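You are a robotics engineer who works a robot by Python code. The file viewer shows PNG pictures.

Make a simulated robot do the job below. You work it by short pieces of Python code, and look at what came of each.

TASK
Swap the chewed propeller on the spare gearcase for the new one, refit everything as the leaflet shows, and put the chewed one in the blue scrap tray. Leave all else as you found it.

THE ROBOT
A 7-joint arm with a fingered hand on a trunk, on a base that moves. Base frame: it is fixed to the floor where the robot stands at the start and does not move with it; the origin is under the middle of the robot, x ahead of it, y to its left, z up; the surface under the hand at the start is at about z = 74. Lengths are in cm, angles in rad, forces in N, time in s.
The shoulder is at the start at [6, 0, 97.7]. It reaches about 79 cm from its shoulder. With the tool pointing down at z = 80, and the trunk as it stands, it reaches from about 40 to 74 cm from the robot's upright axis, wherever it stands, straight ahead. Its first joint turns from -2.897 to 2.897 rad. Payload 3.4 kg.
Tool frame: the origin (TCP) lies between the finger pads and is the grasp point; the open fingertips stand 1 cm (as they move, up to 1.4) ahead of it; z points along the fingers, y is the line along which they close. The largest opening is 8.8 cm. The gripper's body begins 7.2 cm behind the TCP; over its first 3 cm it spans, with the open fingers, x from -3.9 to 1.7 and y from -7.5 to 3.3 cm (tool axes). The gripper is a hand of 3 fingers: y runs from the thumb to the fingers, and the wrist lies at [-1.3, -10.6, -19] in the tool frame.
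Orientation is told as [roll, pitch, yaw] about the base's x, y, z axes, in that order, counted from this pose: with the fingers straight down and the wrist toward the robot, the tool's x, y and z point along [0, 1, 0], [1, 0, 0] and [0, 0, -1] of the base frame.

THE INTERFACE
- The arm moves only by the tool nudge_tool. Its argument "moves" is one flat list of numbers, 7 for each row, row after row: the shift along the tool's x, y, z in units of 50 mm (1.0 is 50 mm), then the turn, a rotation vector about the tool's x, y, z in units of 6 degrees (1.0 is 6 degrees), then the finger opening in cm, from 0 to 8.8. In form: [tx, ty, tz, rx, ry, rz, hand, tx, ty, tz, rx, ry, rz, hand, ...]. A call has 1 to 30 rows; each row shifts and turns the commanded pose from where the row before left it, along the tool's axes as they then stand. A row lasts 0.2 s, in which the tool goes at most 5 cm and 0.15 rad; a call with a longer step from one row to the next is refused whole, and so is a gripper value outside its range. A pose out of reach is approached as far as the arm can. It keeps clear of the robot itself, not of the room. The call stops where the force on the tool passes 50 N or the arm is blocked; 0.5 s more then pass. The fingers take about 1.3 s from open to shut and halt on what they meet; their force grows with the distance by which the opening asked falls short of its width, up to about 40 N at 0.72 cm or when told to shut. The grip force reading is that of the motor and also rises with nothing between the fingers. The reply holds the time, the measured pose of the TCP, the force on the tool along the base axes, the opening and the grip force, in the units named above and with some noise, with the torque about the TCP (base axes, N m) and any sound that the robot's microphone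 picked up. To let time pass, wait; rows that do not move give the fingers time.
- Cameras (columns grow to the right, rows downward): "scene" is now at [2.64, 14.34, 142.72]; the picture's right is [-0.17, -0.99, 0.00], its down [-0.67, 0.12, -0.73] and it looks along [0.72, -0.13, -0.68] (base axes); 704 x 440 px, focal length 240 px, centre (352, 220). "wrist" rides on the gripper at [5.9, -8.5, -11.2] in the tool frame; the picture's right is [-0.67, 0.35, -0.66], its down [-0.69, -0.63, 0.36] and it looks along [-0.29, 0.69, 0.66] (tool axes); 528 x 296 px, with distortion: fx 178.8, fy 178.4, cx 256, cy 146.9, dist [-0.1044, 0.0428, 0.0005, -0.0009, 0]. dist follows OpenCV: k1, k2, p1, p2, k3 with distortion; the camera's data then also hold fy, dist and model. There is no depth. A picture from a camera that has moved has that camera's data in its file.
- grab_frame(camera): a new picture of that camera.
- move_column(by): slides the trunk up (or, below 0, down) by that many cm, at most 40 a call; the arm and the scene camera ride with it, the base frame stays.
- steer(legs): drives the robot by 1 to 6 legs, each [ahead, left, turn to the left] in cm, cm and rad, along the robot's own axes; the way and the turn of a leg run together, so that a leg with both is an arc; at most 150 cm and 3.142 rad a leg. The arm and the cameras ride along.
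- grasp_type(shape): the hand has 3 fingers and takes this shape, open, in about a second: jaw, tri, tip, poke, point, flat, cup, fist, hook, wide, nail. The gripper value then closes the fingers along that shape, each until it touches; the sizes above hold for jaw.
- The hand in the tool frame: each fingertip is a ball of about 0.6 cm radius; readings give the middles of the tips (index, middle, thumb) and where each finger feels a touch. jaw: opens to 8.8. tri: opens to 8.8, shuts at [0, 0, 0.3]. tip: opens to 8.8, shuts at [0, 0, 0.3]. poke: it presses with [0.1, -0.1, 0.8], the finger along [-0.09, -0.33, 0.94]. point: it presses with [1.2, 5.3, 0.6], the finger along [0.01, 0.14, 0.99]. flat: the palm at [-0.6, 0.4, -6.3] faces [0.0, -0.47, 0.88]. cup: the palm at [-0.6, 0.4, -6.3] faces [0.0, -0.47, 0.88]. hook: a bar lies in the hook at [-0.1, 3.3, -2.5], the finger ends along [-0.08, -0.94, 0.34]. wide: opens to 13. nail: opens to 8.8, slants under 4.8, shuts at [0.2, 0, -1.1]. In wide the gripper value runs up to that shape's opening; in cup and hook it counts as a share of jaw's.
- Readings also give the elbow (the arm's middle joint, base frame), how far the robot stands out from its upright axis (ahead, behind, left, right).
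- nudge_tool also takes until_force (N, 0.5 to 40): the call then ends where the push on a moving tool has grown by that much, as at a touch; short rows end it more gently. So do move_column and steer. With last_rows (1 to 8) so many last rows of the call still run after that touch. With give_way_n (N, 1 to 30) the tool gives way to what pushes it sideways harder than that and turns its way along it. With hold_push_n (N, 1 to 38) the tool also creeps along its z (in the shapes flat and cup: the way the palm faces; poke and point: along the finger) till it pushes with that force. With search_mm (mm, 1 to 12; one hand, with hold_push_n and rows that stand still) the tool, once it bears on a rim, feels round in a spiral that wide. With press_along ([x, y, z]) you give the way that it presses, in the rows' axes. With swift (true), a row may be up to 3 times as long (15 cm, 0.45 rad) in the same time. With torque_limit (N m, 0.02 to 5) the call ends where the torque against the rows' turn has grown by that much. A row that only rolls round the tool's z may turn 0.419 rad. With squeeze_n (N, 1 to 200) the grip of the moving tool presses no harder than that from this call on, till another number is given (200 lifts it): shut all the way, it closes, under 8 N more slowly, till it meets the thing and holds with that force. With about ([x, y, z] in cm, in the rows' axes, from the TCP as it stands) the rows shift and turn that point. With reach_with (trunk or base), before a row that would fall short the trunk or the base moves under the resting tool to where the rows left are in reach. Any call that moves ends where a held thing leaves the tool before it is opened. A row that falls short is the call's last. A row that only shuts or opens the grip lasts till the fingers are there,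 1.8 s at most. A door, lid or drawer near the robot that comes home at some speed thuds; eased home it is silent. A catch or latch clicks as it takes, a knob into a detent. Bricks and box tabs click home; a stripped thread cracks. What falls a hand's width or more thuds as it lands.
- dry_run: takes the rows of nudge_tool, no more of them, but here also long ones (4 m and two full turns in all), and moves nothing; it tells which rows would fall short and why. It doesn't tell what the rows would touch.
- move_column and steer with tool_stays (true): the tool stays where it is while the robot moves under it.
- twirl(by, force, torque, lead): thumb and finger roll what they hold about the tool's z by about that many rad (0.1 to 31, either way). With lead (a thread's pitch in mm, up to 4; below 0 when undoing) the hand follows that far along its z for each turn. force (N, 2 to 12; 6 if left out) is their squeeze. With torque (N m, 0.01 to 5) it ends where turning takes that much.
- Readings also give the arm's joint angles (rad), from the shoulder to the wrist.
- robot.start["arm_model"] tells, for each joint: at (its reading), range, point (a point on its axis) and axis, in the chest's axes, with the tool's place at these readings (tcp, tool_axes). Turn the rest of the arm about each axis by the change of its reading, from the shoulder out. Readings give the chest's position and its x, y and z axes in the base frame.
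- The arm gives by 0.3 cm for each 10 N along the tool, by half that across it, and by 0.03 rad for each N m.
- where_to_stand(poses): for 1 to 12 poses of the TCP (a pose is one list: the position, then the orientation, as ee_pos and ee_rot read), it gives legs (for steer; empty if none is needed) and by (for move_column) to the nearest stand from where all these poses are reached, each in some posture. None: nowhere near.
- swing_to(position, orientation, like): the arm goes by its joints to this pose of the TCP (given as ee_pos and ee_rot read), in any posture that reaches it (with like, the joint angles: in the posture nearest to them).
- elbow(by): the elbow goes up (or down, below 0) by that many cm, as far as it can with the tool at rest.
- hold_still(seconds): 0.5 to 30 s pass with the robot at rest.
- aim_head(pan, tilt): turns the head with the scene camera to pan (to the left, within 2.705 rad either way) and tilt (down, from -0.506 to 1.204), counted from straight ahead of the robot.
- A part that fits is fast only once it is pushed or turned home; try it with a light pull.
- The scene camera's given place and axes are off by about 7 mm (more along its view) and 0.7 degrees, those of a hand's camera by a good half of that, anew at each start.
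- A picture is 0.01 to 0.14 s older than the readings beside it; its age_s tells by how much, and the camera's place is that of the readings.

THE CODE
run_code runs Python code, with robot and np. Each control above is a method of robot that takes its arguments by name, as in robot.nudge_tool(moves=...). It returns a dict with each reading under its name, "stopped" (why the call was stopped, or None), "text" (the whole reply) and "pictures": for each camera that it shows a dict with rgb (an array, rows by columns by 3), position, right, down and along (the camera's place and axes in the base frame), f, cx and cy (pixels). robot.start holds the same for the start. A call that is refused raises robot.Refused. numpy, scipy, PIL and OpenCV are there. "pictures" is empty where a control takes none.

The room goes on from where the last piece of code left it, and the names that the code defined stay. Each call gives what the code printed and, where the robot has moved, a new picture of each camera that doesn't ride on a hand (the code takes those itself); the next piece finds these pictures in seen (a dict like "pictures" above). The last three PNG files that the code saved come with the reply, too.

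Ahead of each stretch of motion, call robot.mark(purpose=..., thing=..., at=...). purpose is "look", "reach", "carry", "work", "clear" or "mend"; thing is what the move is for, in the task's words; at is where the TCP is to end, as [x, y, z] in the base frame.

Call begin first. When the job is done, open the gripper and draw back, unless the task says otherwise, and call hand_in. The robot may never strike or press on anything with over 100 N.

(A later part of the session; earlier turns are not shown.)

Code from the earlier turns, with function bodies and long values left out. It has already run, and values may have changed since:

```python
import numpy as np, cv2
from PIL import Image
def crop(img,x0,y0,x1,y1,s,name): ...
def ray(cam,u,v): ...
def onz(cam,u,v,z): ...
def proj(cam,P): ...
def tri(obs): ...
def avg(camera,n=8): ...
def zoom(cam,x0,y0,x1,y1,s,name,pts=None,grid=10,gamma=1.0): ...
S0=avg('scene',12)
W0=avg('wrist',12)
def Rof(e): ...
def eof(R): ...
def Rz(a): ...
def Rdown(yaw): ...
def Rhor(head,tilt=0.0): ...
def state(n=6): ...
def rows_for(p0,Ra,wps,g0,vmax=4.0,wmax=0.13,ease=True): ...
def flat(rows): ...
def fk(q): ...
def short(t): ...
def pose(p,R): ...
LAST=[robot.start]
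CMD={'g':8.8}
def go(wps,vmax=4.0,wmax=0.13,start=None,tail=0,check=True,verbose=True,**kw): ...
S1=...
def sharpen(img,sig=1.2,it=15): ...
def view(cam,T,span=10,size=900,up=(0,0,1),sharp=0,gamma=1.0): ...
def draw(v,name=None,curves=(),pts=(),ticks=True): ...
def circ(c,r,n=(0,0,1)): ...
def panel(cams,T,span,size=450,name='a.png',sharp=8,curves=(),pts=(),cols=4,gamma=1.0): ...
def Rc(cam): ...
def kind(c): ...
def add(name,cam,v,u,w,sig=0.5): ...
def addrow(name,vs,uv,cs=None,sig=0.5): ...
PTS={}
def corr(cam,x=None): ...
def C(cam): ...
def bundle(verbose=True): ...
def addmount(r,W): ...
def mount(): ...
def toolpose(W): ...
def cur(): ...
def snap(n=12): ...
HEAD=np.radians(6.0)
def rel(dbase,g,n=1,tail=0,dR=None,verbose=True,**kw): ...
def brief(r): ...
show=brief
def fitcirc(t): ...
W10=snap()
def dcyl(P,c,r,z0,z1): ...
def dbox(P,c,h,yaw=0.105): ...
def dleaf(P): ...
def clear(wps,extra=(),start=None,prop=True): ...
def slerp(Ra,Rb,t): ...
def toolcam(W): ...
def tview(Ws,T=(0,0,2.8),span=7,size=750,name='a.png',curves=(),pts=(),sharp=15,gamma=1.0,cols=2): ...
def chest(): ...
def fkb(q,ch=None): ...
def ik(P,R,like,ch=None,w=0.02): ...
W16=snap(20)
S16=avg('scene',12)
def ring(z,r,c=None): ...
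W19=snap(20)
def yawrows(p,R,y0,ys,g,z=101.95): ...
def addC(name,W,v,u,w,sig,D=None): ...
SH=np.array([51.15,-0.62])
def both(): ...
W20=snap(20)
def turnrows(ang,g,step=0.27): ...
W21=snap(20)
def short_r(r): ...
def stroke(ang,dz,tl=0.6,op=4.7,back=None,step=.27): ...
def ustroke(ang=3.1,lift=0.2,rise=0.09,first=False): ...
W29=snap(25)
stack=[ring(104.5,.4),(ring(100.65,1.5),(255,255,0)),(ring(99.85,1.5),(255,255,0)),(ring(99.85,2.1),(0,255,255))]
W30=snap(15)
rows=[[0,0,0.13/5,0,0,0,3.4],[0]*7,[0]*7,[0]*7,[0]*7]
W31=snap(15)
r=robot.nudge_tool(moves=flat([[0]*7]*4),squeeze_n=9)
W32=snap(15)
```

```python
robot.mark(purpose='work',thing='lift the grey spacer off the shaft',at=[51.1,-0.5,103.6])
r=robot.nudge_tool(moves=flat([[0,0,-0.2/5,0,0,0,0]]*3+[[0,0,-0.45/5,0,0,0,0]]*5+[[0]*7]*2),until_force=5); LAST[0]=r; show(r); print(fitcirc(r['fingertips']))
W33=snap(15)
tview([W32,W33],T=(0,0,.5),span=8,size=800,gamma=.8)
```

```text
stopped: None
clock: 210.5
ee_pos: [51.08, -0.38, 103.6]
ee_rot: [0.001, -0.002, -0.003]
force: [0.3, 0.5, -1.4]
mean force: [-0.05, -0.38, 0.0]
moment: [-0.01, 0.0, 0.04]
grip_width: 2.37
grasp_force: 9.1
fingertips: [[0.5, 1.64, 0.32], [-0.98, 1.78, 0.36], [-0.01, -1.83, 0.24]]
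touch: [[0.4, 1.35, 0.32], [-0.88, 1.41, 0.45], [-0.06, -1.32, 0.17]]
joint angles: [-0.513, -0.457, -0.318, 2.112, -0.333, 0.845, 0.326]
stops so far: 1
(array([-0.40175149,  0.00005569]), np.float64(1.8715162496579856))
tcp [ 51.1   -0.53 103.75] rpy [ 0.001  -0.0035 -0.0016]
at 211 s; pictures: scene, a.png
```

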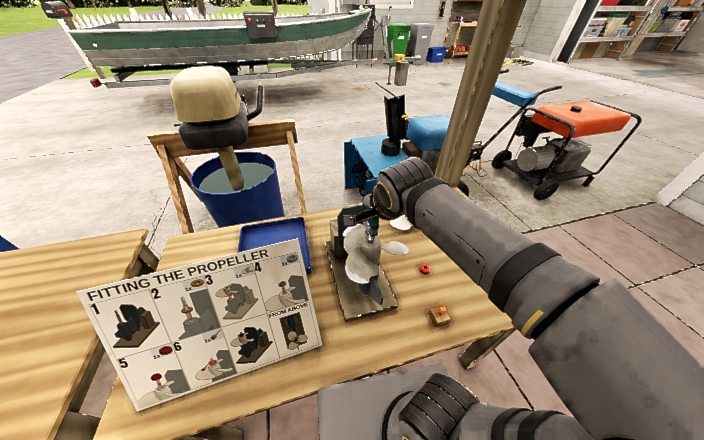

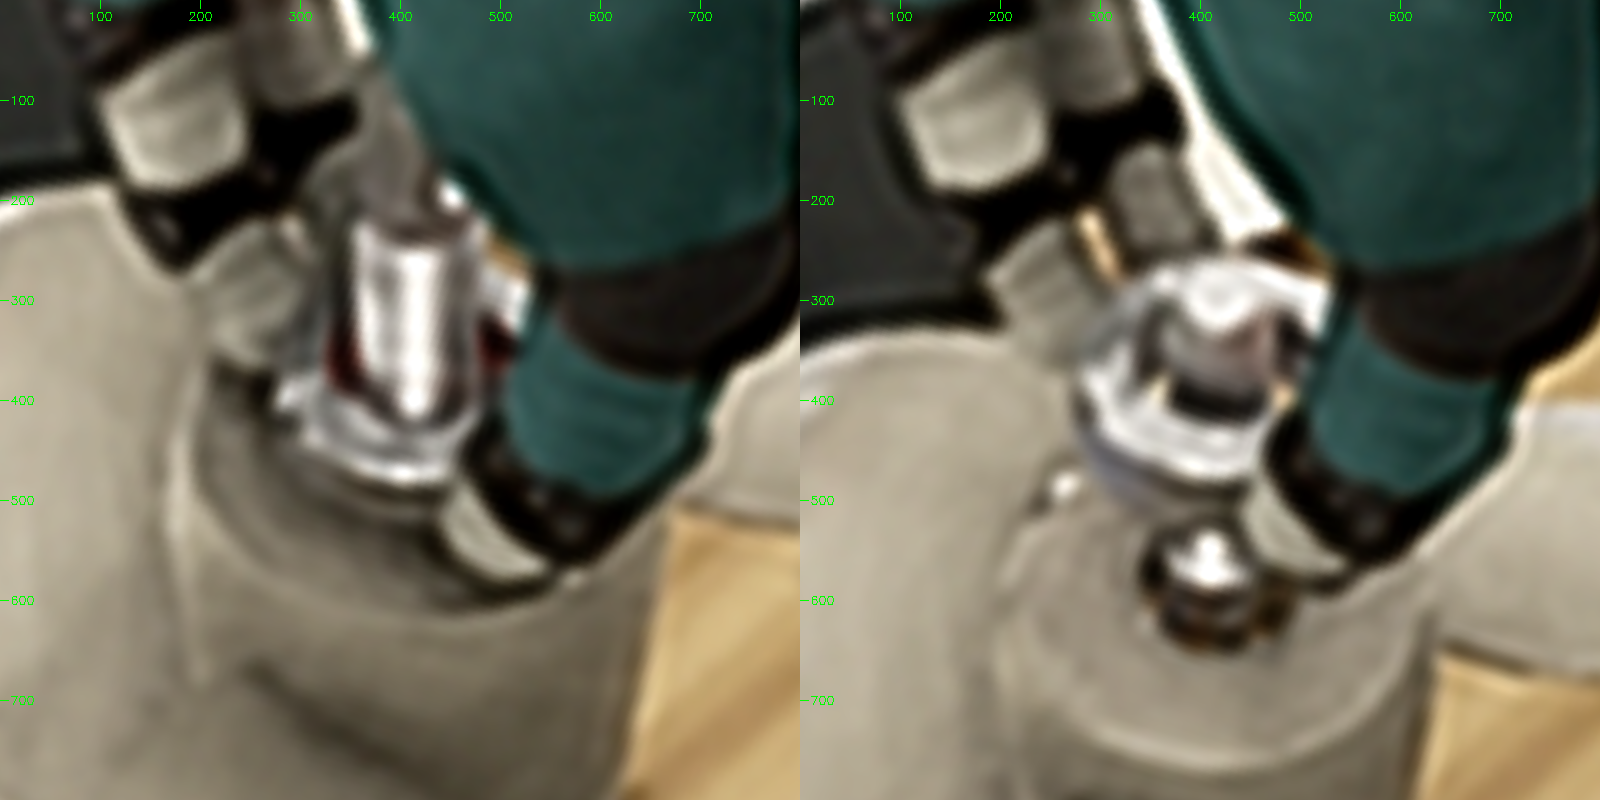

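```python
SP_HOLD=dict(W=W33,tips=W33['tips'],tcp=both())
robot.mark(purpose='carry',thing='grey spacer to the bench',at=[56,-30,75.0])
r=robot.nudge_tool(moves=flat([[0,0,-0.6/5,0,0,0,0]]*3+[[0,0,-1.0/5,0,0,0,0]]*2),until_force=5); LAST[0]=r; short_r(r)
W34=snap(30); S34=avg('scene',6)
SP_AT=np.array([56,-30.5])
p,R=both()
wps=[([52.5,-7,108.5],Rdown(-.05),0),([55.5,-25,103],Rdown(-.2),0),([*SP_AT,88],Rdown(-.3),0),([*SP_AT,76.5],Rdown(-.3),0)]
clear(wps)
if not r['stopped']:
    r=go(wps,start=(p,R),vmax=3.5,verbose=False); short_r(r)
    if not r['stopped']: r=rel([0,0,-2.2],0,n=12,until_force=2.0)
W35=snap(15)
tview([W34,W35],T=(0,0,.5),span=8,size=800,gamma=.8,name='b.png')
panel([C(W34),C(W33)],[*SH,100.0],7,850,'a.png',sharp=20,curves=[ring(99.8,2.1),np.array([[*SH,99.8],[SH[0]-2.1*np.cos(HEAD),SH[1]-2.1*np.sin(HEAD),99.8]])],gamma=.8)
```

```text
None t 212.7 pos [51.06, -0.63, 107.31] yaw -0.003 F [0.2, 0.0, -0.6] M [-0.03, -0.03, 0.01] w 2.47 8.9 heard None
tcp [ 51.12  -0.36 107.3 ] rpy [ 0.0011 -0.0019 -0.0016]
{'case': (12.7, 0, '0/28'), 'plate': (9.4, 0, '4/28'), 'table': (0.7, 0, '27/28'), 'leaf': (16.1, 0, '0/28'), 'prop': (5.1, 0, '5/28')}
None t 216.5 pos [55.76, -30.5, 76.61] yaw -0.301 F [-0.3, 0.2, -0.6] M [-0.02, -0.01, 0.03] w 2.33 9.0 heard None
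stopped: stopped in row 12: the force on the tool changed by as much as was asked; the commanded pose now lies on the row's line, as far along as the tool got
clock: 219.4
ee_pos: [56.13, -30.55, 74.99]
ee_rot: [-0.002, 0.002, -0.299]
force: [0.6, -0.4, 1.0]
moment: [0.03, -0.01, 0.03]
grip_width: 2.33
grasp_force: 8.9
fingertips: [[0.5, 1.64, 0.32], [-0.88, 1.71, 0.3], [0.08, -1.78, 0.15]]
touch: [[0.36, 1.28, 0.5], [-0.8, 1.4, 0.3], [0.01, -1.34, 0.14]]
joint angles: [0.136, 0.709, -0.67, 1.944, 1.747, 0.56, -1.812]
stops so far: 1
stopped in row 12: the force on the tool changed by as much as was asked; the commanded pose now lies on the row's line, as far along as the tool got
tcp [ 55.96 -30.52  74.98] rpy [-0.0033  0.0031 -0.3001]
at 219 s; pictures: scene, b.png, a.png
```

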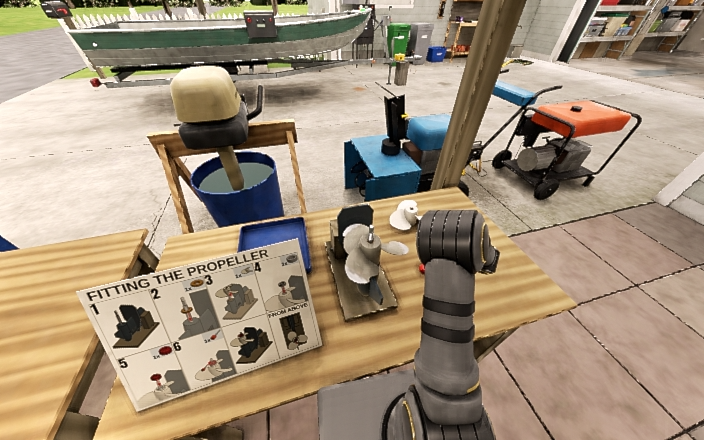

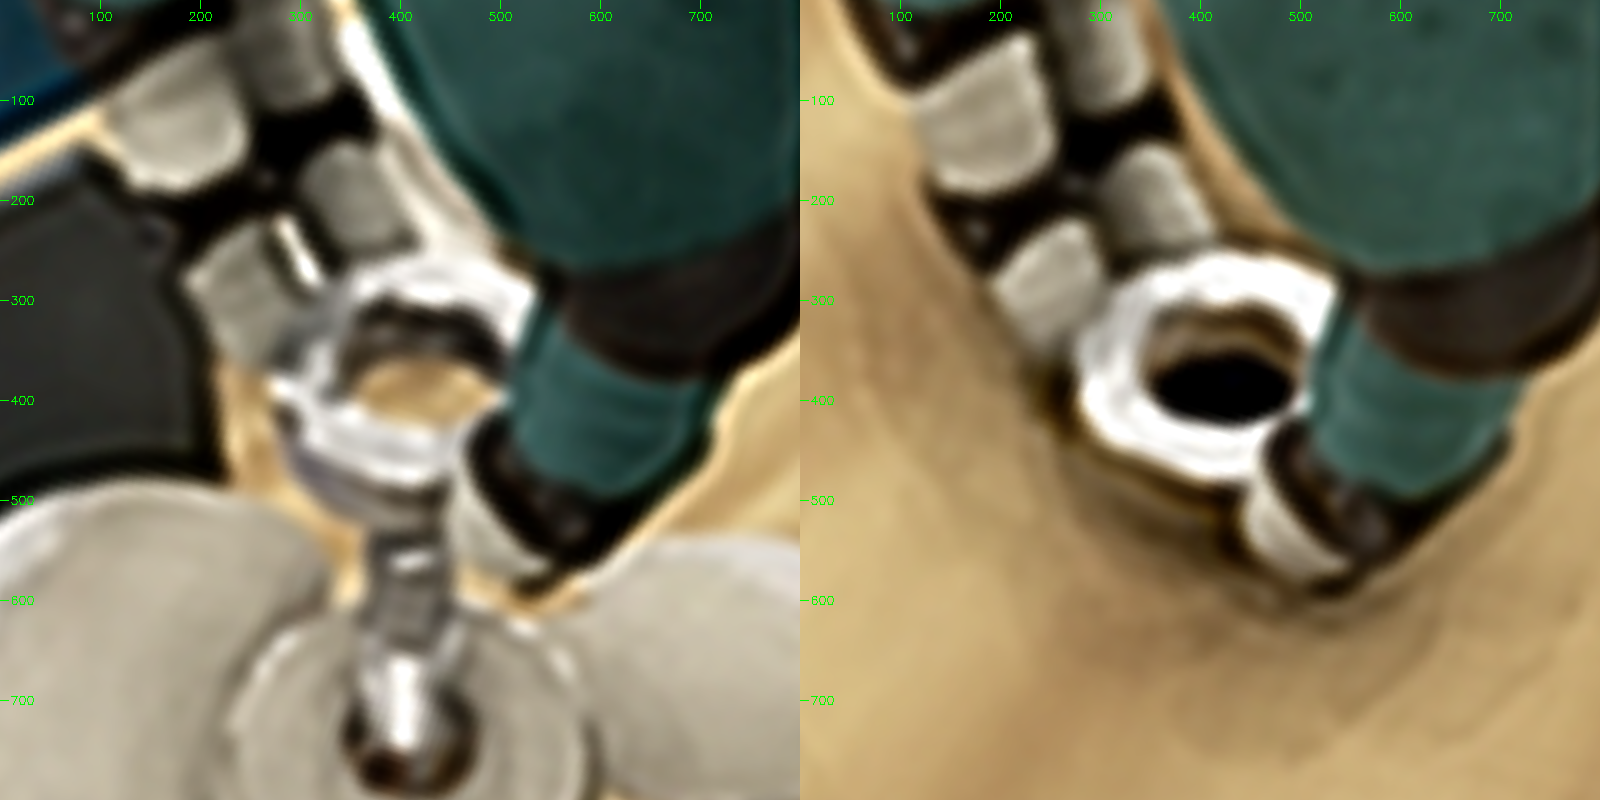

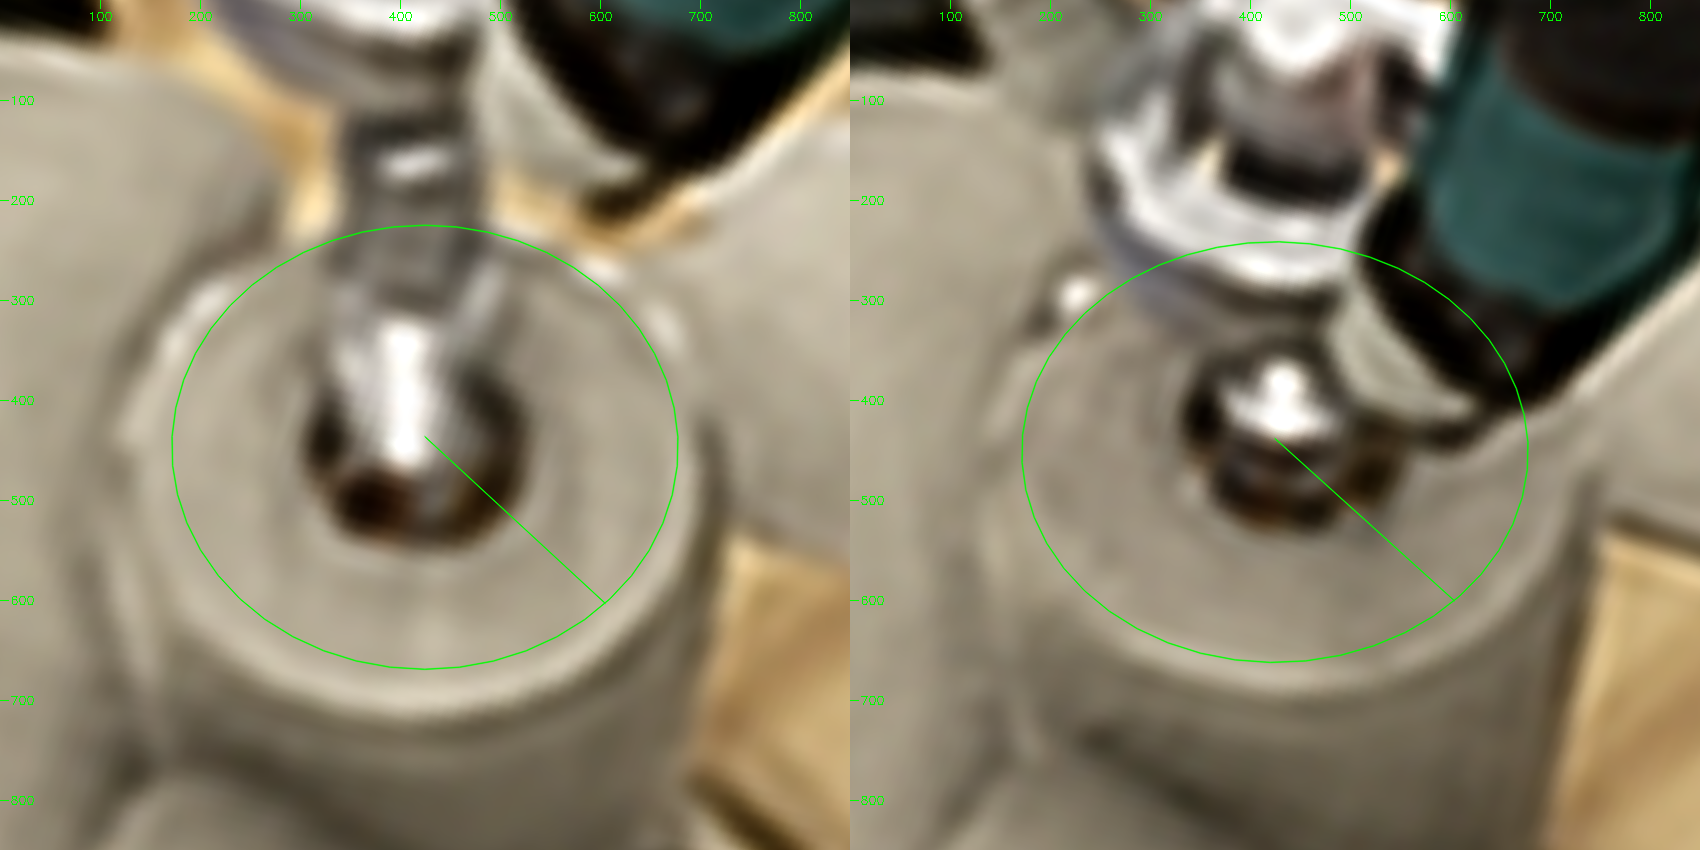

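```python
def unwrap(cam,c,r,z0,z1,sc=45):
    az=np.radians(np.arange(0,360,0.25)); zs=np.arange(z1,z0,-1/sc)
    A,Z=np.meshgrid(az,zs); P=np.c_[c[0]+r*np.cos(A).ravel(),c[1]+r*np.sin(A).ravel(),Z.ravel()]
    uv=proj(cam,P).astype(np.float32); img=(255*(cam['rgb']/255.)**.8).astype(np.uint8)
    out=cv2.remap(img,uv[:,0].reshape(A.shape),uv[:,1].reshape(A.shape),cv2.INTER_CUBIC)
    ca=np.arctan2(cam['position'][1]-c[1],cam['position'][0]-c[0]); out[:,np.cos(az-ca)<0.15]=0
    for a in range(0,360,30): cv2.line(out,(a*4,0),(a*4,10),(0,255,0),1); cv2.putText(out,str(a),(a*4+2,20),0,.4,(0,255,0),1)
    for z in range(int(z0)+1,int(z1)+1): y=int((z1-z)*sc); cv2.line(out,(0,y),(1440,y),(0,110,0),1); cv2.putText(out,str(z),(2,y-2),0,.4,(0,255,0),1)
    return out
S35=avg('scene',8)
Image.fromarray(np.vstack([unwrap(C(c),SH,2.4,92.5,100.5,38) for c in (W20,W29,W21,S35,W10)])).save('a.png')
def topview(cam,c,z,span=24,size=600,gamma=.9):
    g=(np.arange(size)-(size-1)/2)*span/size; U,V=np.meshgrid(g,g)
    P=np.c_[c[0]-V.ravel(),c[1]-U.ravel(),np.full(U.size,z)]
    uv=proj(cam,P).astype(np.float32); img=(255*(cam['rgb']/255.)**gamma).astype(np.uint8)
    out=cv2.remap(img,uv[:,0].reshape(U.shape),uv[:,1].reshape(U.shape),cv2.INTER_CUBIC)
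    m=size//2
    for rr in (2.4,9): cv2.circle(out,(m,m),int(rr*size/span),(0,255,0),1)
    return out
ims=[topview(C(c),SH,98.5) for c in (W16,W19,W34,S35,W21,W0)]
Image.fromarray(np.vstack([np.hstack(ims[:3]),np.hstack(ims[3:])])).save('b.png')
```

```text
at 219 s; pictures: a.png, b.png
```

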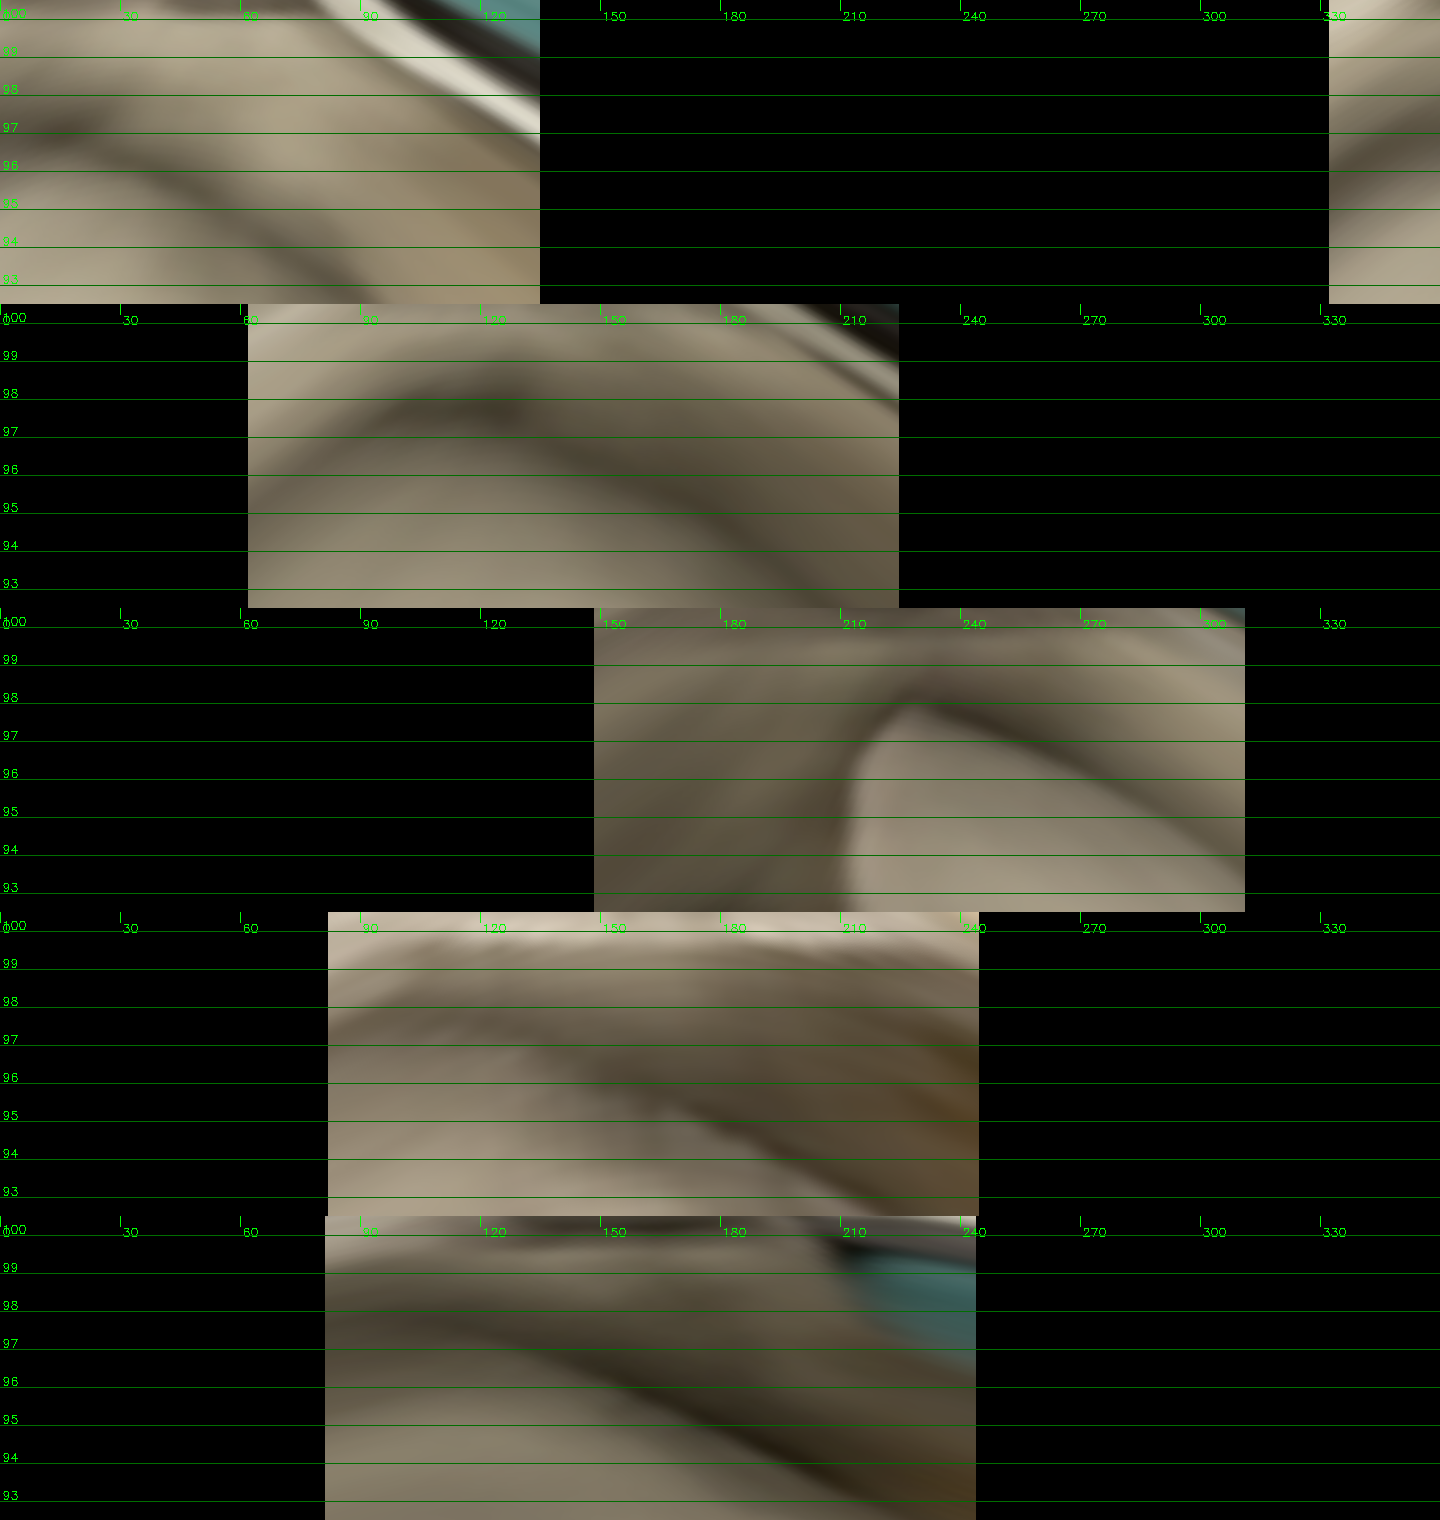

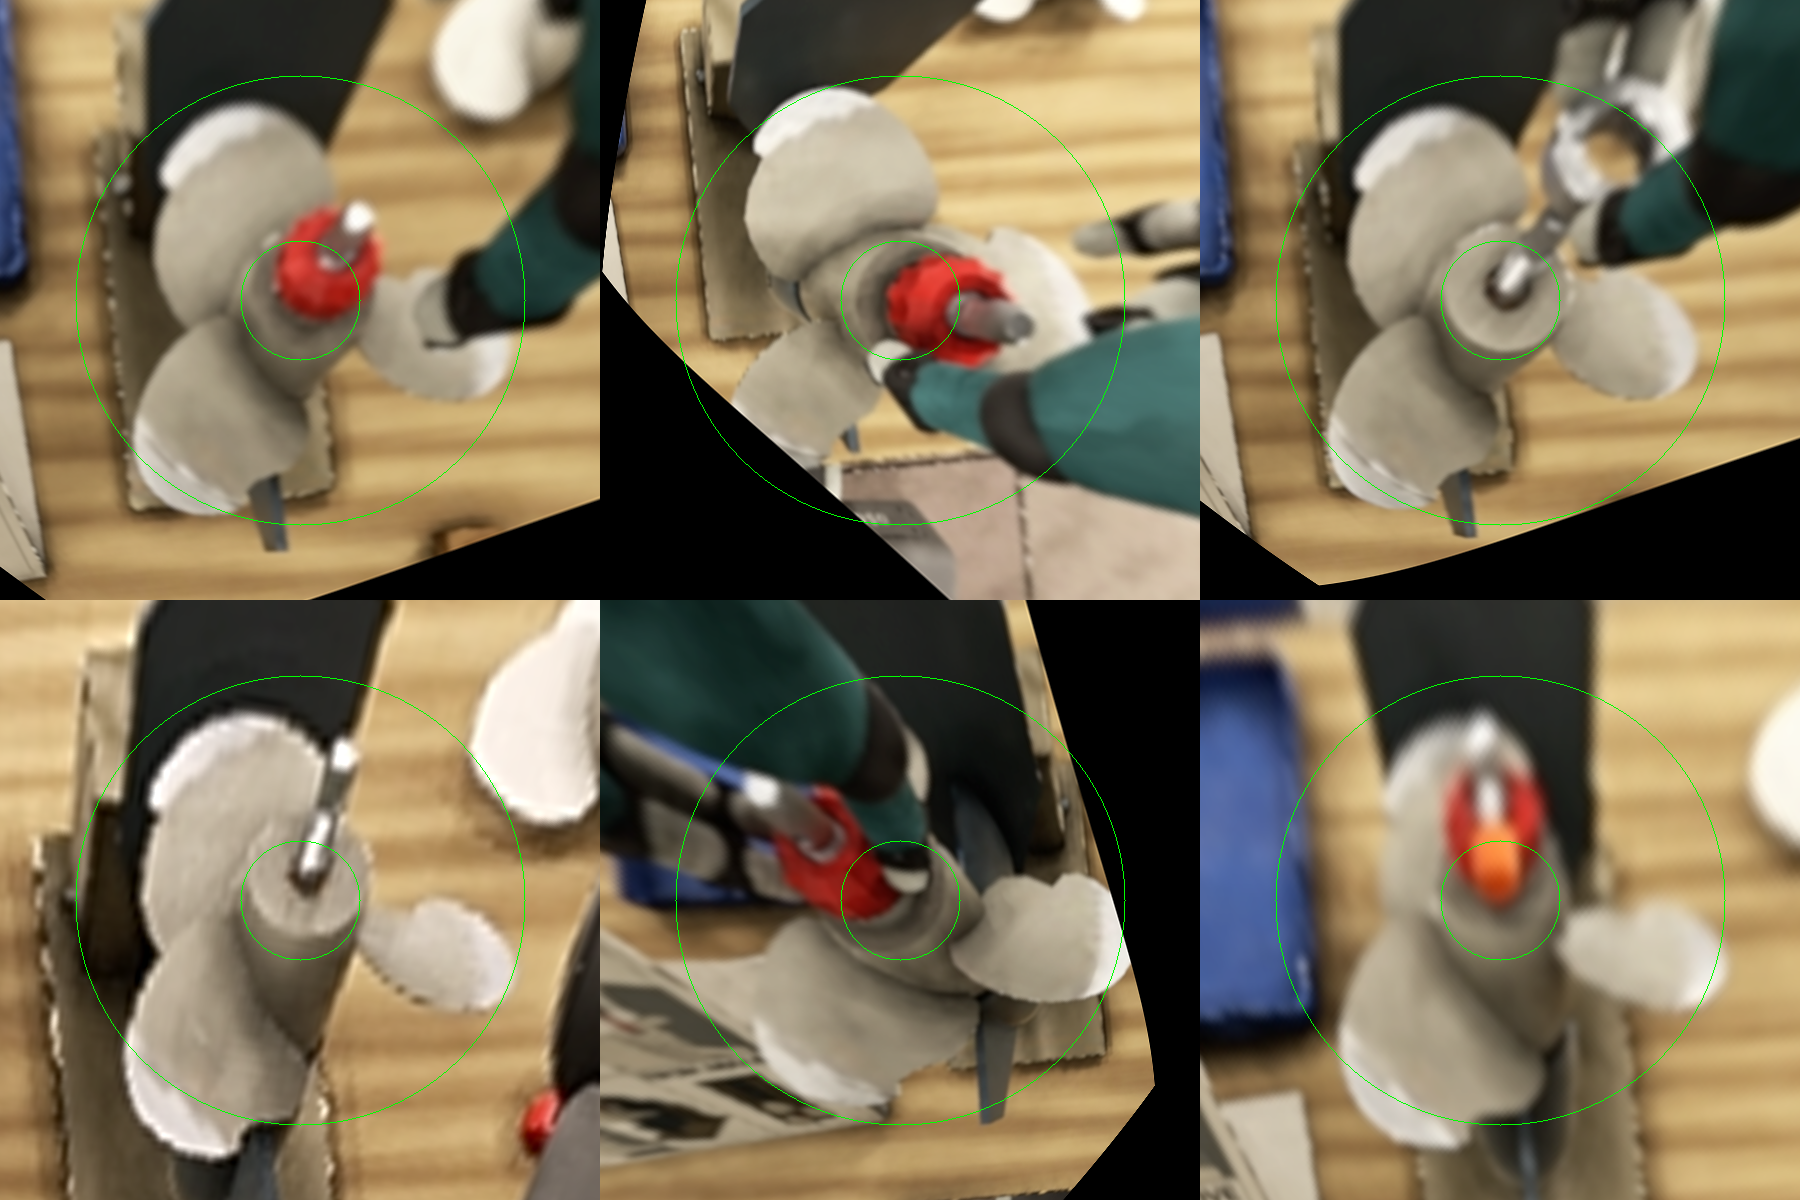

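```python
SP_PARK=dict(W=W35,tcp=both(),tips=W35['tips'])
robot.mark(purpose='clear',thing='grey spacer on the bench',at=[56,-30.5,79])
r=robot.nudge_tool(moves=flat([[0,0,-.01,0,0,0,4.0],[0,0,-.05,0,0,0,4.4],[0,0,-.3,0,0,0,4.8],[0,0,-.4,0,0,0,5.2]])); LAST[0]=r; CMD['g']=5.2; short_r(r)
W36=snap(12)
YG=0.35
cen=np.array([*SH,0])+Rdown(YG)@[0.15,0,0]
robot.mark(purpose='reach',thing='chewed propeller',at=[float(cen[0]),float(cen[1]),98.9])
p,R=both()
wps=[([56,-27,100],Rdown(-.1),6),([54.5,-16,108],Rdown(.15),6.6),([51.6,-2.5,108],Rdown(YG),6.6),([cen[0],cen[1],106.3],Rdown(YG),6.6),([cen[0],cen[1],102.0],Rdown(YG),6.6)]
clear(wps)
r=go(wps,start=(p,R),verbose=False); short_r(r)
if not r['stopped']:
    r=go([([cen[0],cen[1],98.9],Rdown(YG),6.2)],start=both(),vmax=.6,until_force=3)
W37=snap(20); S37=avg('scene',6)
p,R=W37['tcp']; tips=[p+R@t for t in W37['tips']]
panel([C(W37),C(S37)],[*SH,99.0],13,850,'a.png',sharp=15,curves=[ring(99.8,2.1),ring(98.6,2.4)],gamma=.8,pts=tips)
panel([C(W36)],[56,-30.5,74.5],9,700,'b.png',sharp=15,curves=[ring(74.85,1.45,(56,-30.5))],gamma=.8)
```

```text
None t 221.6 pos [56.19, -30.5, 78.85] yaw -0.299 F [0.1, -0.3, -0.2] M [0.02, 0.04, 0.0] w 4.99 0.1 heard None
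tcp [ 56.01 -30.39  78.86] rpy [-0.0024  0.0034 -0.2993]
{'case': (7.2, 0, '28/29'), 'plate': (6.2, 1, '28/29'), 'table': (4.3, 0, '0/29'), 'leaf': (13.8, 0, '28/29'), 'prop': (-0.3, 0, '28/29')}
None t 225.0 pos [50.92, -0.4, 101.74] yaw 0.351 F [0.2, 0.3, 0.3] M [0.01, 0.03, 0.0] w 6.49 0.1 heard None
stopped: None
clock: 226.9
ee_pos: [51.22, -0.6, 99.2]
ee_rot: [0.001, -0.005, 0.351]
force: [0.0, 0.3, 1.1]
moment: [-0.01, -0.05, 0.03]
grip_width: 6.3
grasp_force: 0.1
fingertips: [[0.52, 3.68, 0.35], [-0.93, 3.68, 0.35], [0.0, -3.8, 0.22]]
touch: [-, [-1.28, 3.76, 0.98], -]
joint angles: [-0.513, -0.426, -0.469, 2.213, 0.017, 0.689, -0.342]
stops so far: 1
tcp [51.15 -0.56 99.05] rpy [ 0.0008 -0.0046  0.35  ]
at 227 s; pictures: scene, a.png, b.png
```

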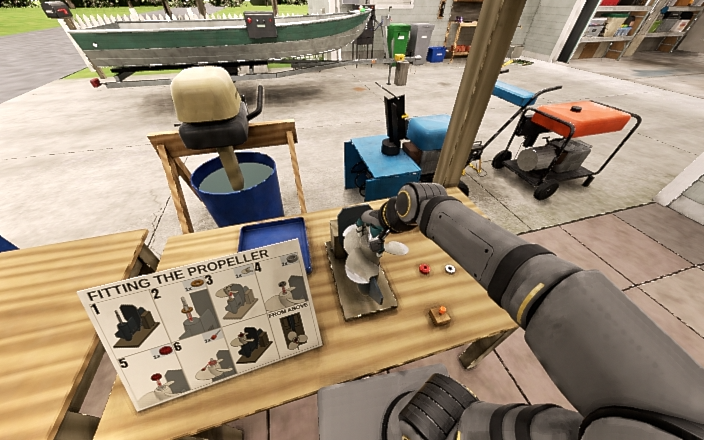

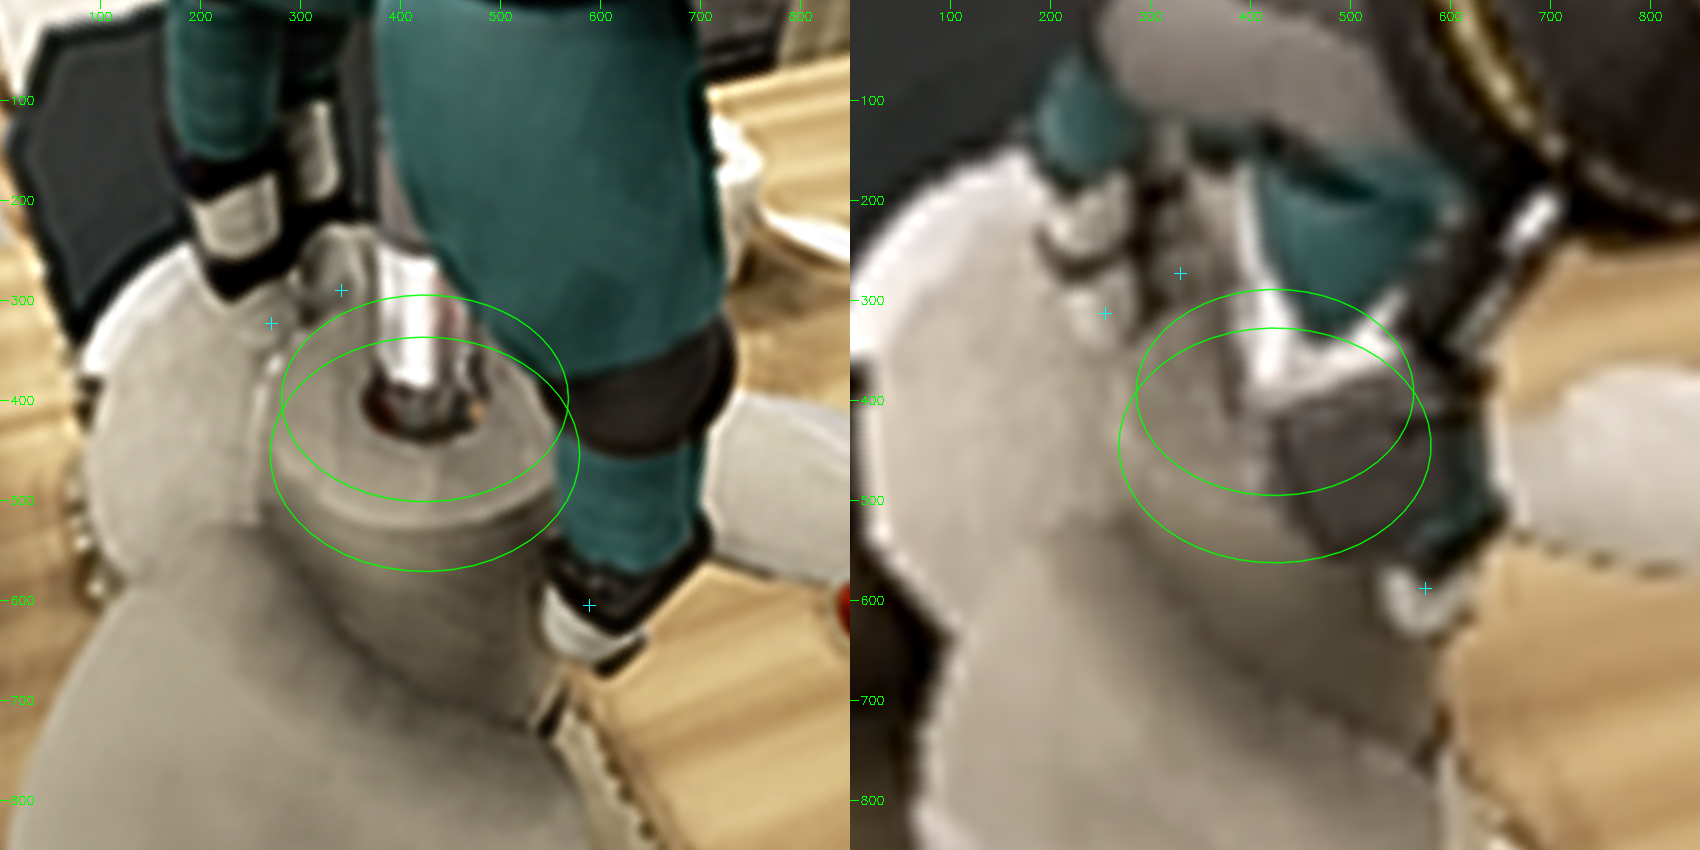

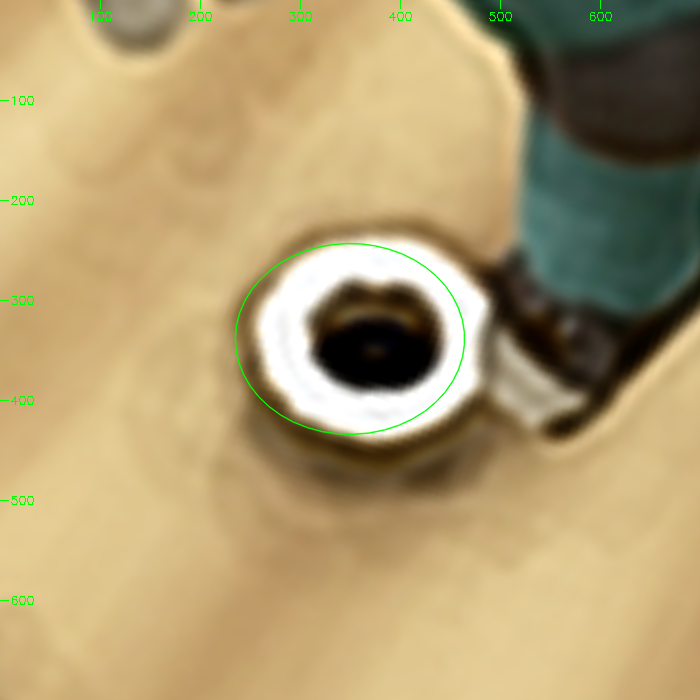

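```python
r=robot.nudge_tool(moves=flat([[0.08/5,0,0,0,0,0,5.4]]+[[0]*7]*4),squeeze_n=24); LAST[0]=r; CMD['g']=0; show(r); print(fitcirc(r['fingertips']))
OLD_GRIP=dict(tcp=both(),tips=np.array(r['fingertips']),W=snap(15))
robot.mark(purpose='work',thing='lift the chewed propeller off the shaft',at=[51.1,-0.5,113])
r=robot.nudge_tool(moves=flat([[0,0,-0.2/5,0,0,0,0]]*4+[[0,0,-0.4/5,0,0,0,0]]*5+[[0]*7]*3),until_force=14); LAST[0]=r; show(r); print(fitcirc(r['fingertips']))
W38=snap(15); S38=avg('scene',6)
panel([C(W38),C(S38)],[*SH,96.0],22,850,'a.png',sharp=10,gamma=.8)
```

```text
stopped: None
clock: 228.3
ee_pos: [50.95, -0.52, 99.21]
ee_rot: [-0.001, -0.011, 0.351]
force: [-1.5, -0.1, 2.6]
mean force: [-1.55, 0.03, 2.08]
moment: [-0.05, -0.14, 0.05]
grip_width: 4.29
grasp_force: 23.9
fingertips: [[0.44, 3.04, 0.38], [-0.83, 3.09, 0.25], [-0.03, -3.05, 0.34]]
touch: [[0.46, 2.7, 0.29], [-1.06, 2.89, 0.73], [-0.07, -2.63, 0.29]]
joint angles: [-0.511, -0.429, -0.464, 2.215, 0.014, 0.688, -0.337]
stops so far: 1
(array([-0.31428833,  0.03507644]), np.float64(3.098147267285105))
tcp [51.07 -0.45 99.16] rpy [-0.0022 -0.0088  0.3509]
stopped: None
clock: 230.9
ee_pos: [51.15, -0.55, 101.89]
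ee_rot: [0.001, -0.003, 0.352]
force: [-0.9, -1.6, -4.9]
mean force: [-1.58, -0.84, -4.99]
moment: [-0.04, 0.0, -0.02]
grip_width: 4.13
grasp_force: 23.9
fingertips: [[0.51, 2.9, 0.32], [-1.02, 3.04, 0.29], [-0.03, -3.05, 0.34]]
touch: [[0.49, 2.67, 0.44], [-0.89, 2.66, 0.41], [0.04, -2.67, 0.29]]
joint angles: [-0.501, -0.435, -0.438, 2.133, 0.007, 0.782, -0.312]
stops so far: 1
(array([-0.52725578, -0.0053667 ]), np.float64(3.0849724833455765))
tcp [ 51.16  -0.48 101.92] rpy [ 0.0014 -0.0029  0.3503]
at 231 s; pictures: scene, a.png
```

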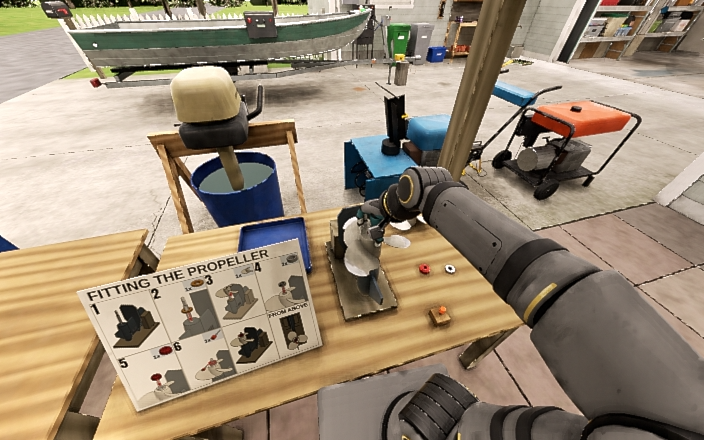

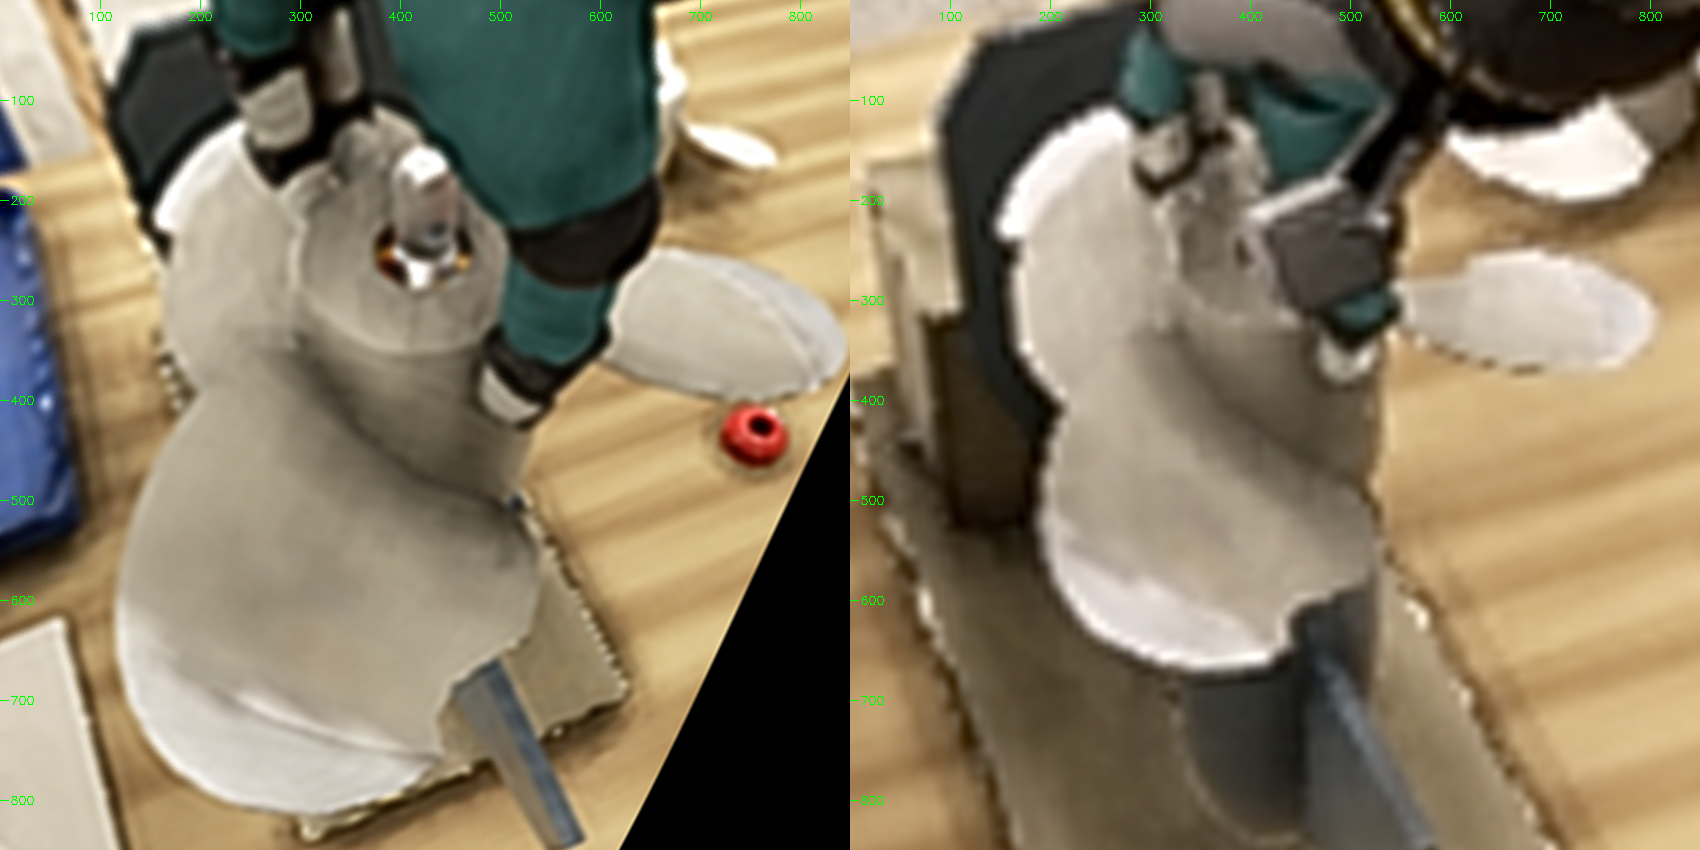

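```python
r=robot.nudge_tool(moves=flat([[0,-0.03/5,-0.5/5,0,0,0,0]]+[[0,0,-1.0/5,0,0,0,0]]*11+[[0]*7]*3),until_force=9); LAST[0]=r; show(r); print(fitcirc(r['fingertips']))
W39=snap(15); S39=avg('scene',8)
panel([C(W39),C(S39)],[*SH,101.0],26,850,'a.png',sharp=10,gamma=.75)
```

```text
stopped: None
clock: 236.3
ee_pos: [51.21, -0.53, 113.29]
ee_rot: [0.004, 0.005, 0.351]
force: [-0.2, -0.5, -3.3]
mean force: [0.09, -0.05, -4.47]
moment: [-0.02, 0.0, 0.02]
grip_width: 4.16
grasp_force: 23.5
fingertips: [[0.54, 3.01, 0.42], [-0.87, 2.99, 0.42], [-0.03, -3.05, 0.34]]
touch: [[0.46, 2.66, 0.36], [-0.92, 2.74, 0.39], [0.03, -2.56, 0.29]]
joint angles: [-0.503, -0.368, -0.4, 1.717, 0.024, 1.143, -0.271]
stops so far: 1
(array([-0.12266699,  0.01552313]), np.float64(3.066923418011825))
tcp [ 51.18  -0.55 113.31] rpy [0.0044 0.0032 0.3499]
at 236 s; pictures: scene, a.png
```

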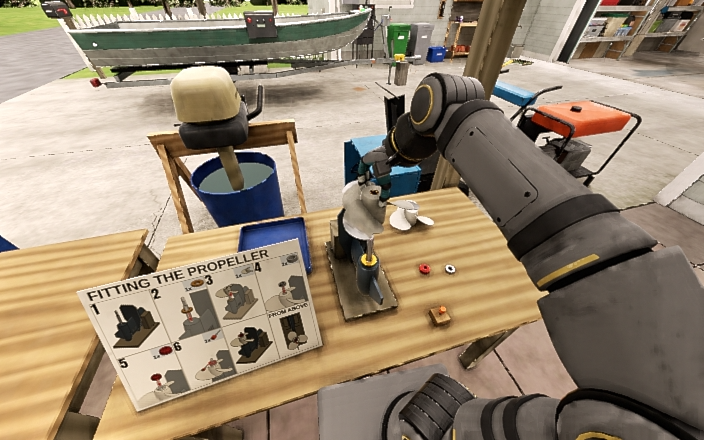

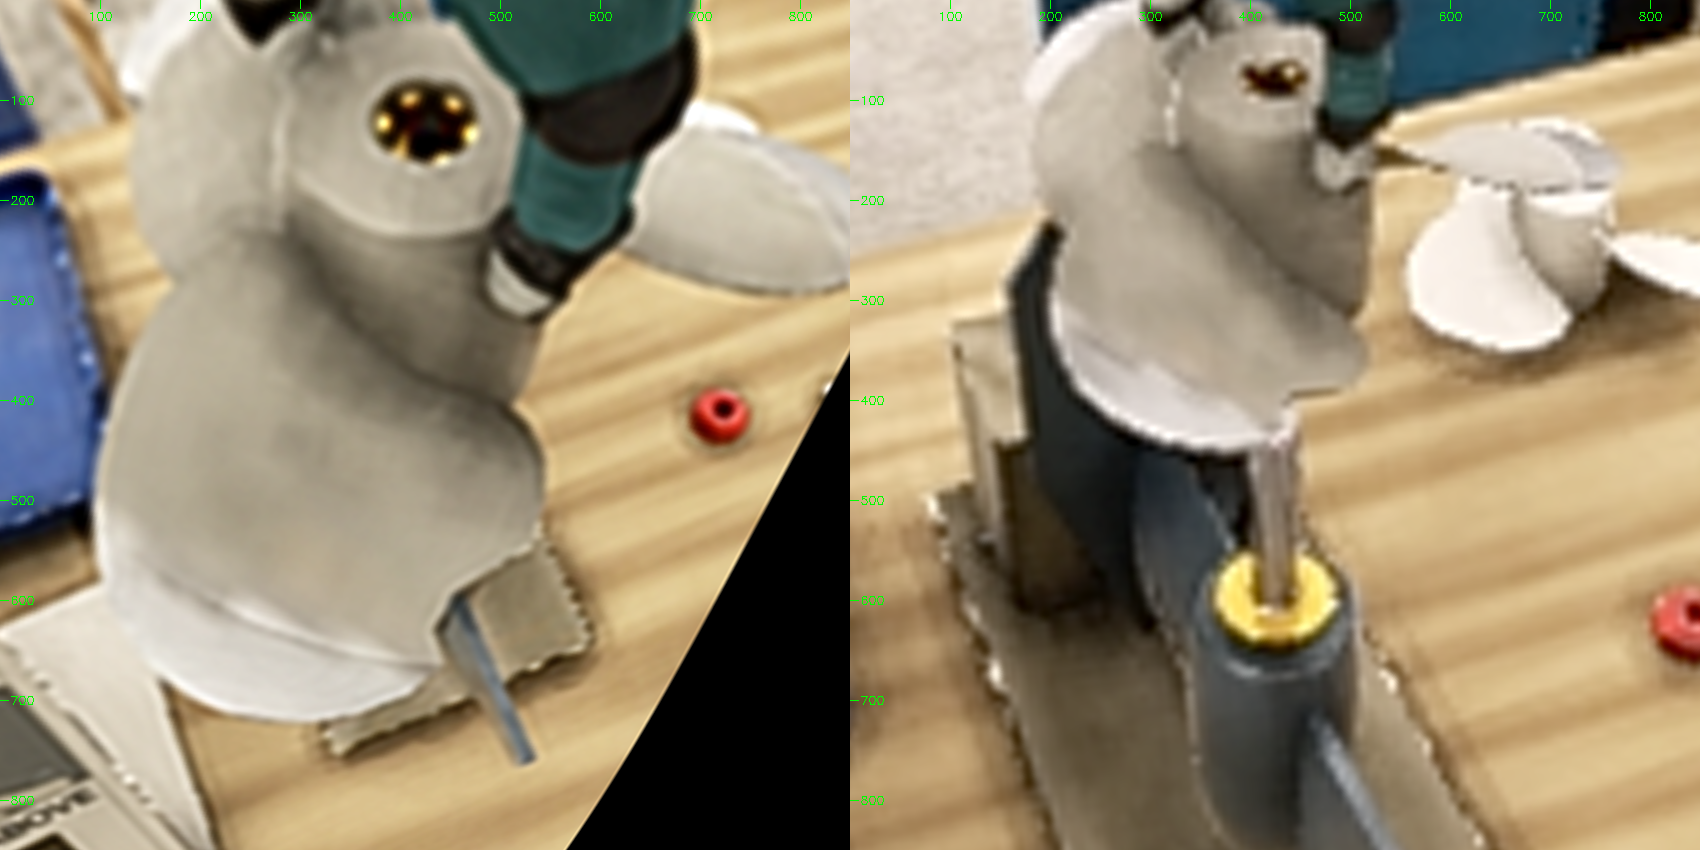

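```python
OLD_REF=dict(W=W39,S=S39,tcp=both())
cs=lambda c:C(c)
for n,o in [('tray FL',[(S16,239.5,224.5),(W16,132.5,31.5),(S0,254.5,206)]),('tray FR',[(S16,302.5,217),(W16,191,85),(S0,311,199.5),(W0,191,59)]),('tray NR',[(S16,310.5,270),(W16,137,133),(W0,148,90)]),
            ('leaf TR',[(S16,298.5,238.5),(W16,117.5,86.5),(S0,311.5,206.7),(W0,142.5,31.5)]),('leaf TL',[(S16,78,290.5),(S0,127.5,244.5),(S1,155.5,207)]),('leaf back foot',[(W16,116,144),(W0,131,97)]),('leaf BR',[(S16,324,346),(W16,22,229),(W0,75,143)])]:
    P,e=tri([(C(c),u,v) for c,u,v in o]); PTS[n]=P; print(n,P.round(1),e)
ims=[topview(C(c),(73,28),z,span=44,size=750) for c,z in ((W16,76.5),(S39,76.5))]
Image.fromarray(np.hstack(ims)).save('a.png')
```

```text
tray FL [87.3 40.8 76.4] [0.74, 0.86, 0.28]
tray FR [86.1 17.  78.1] [0.16, 0.02, 0.23, 0.06]
tray NR [63.  15.4 75.5] [0.3, 0.07, 0.34]
leaf TR [ 54.2  15.9 100.2] [0.07, 0.06, 0.02, 0.03]
leaf TL [ 47.3  57.3 100.7] [0.16, 0.23, 0.39]
leaf back foot [57.8 16.3 75. ] [0.0, 0.0]
leaf BR [39.1 13.5 74.2] [0.4, 0.13, 0.35]
at 236 s; pictures: a.png
```

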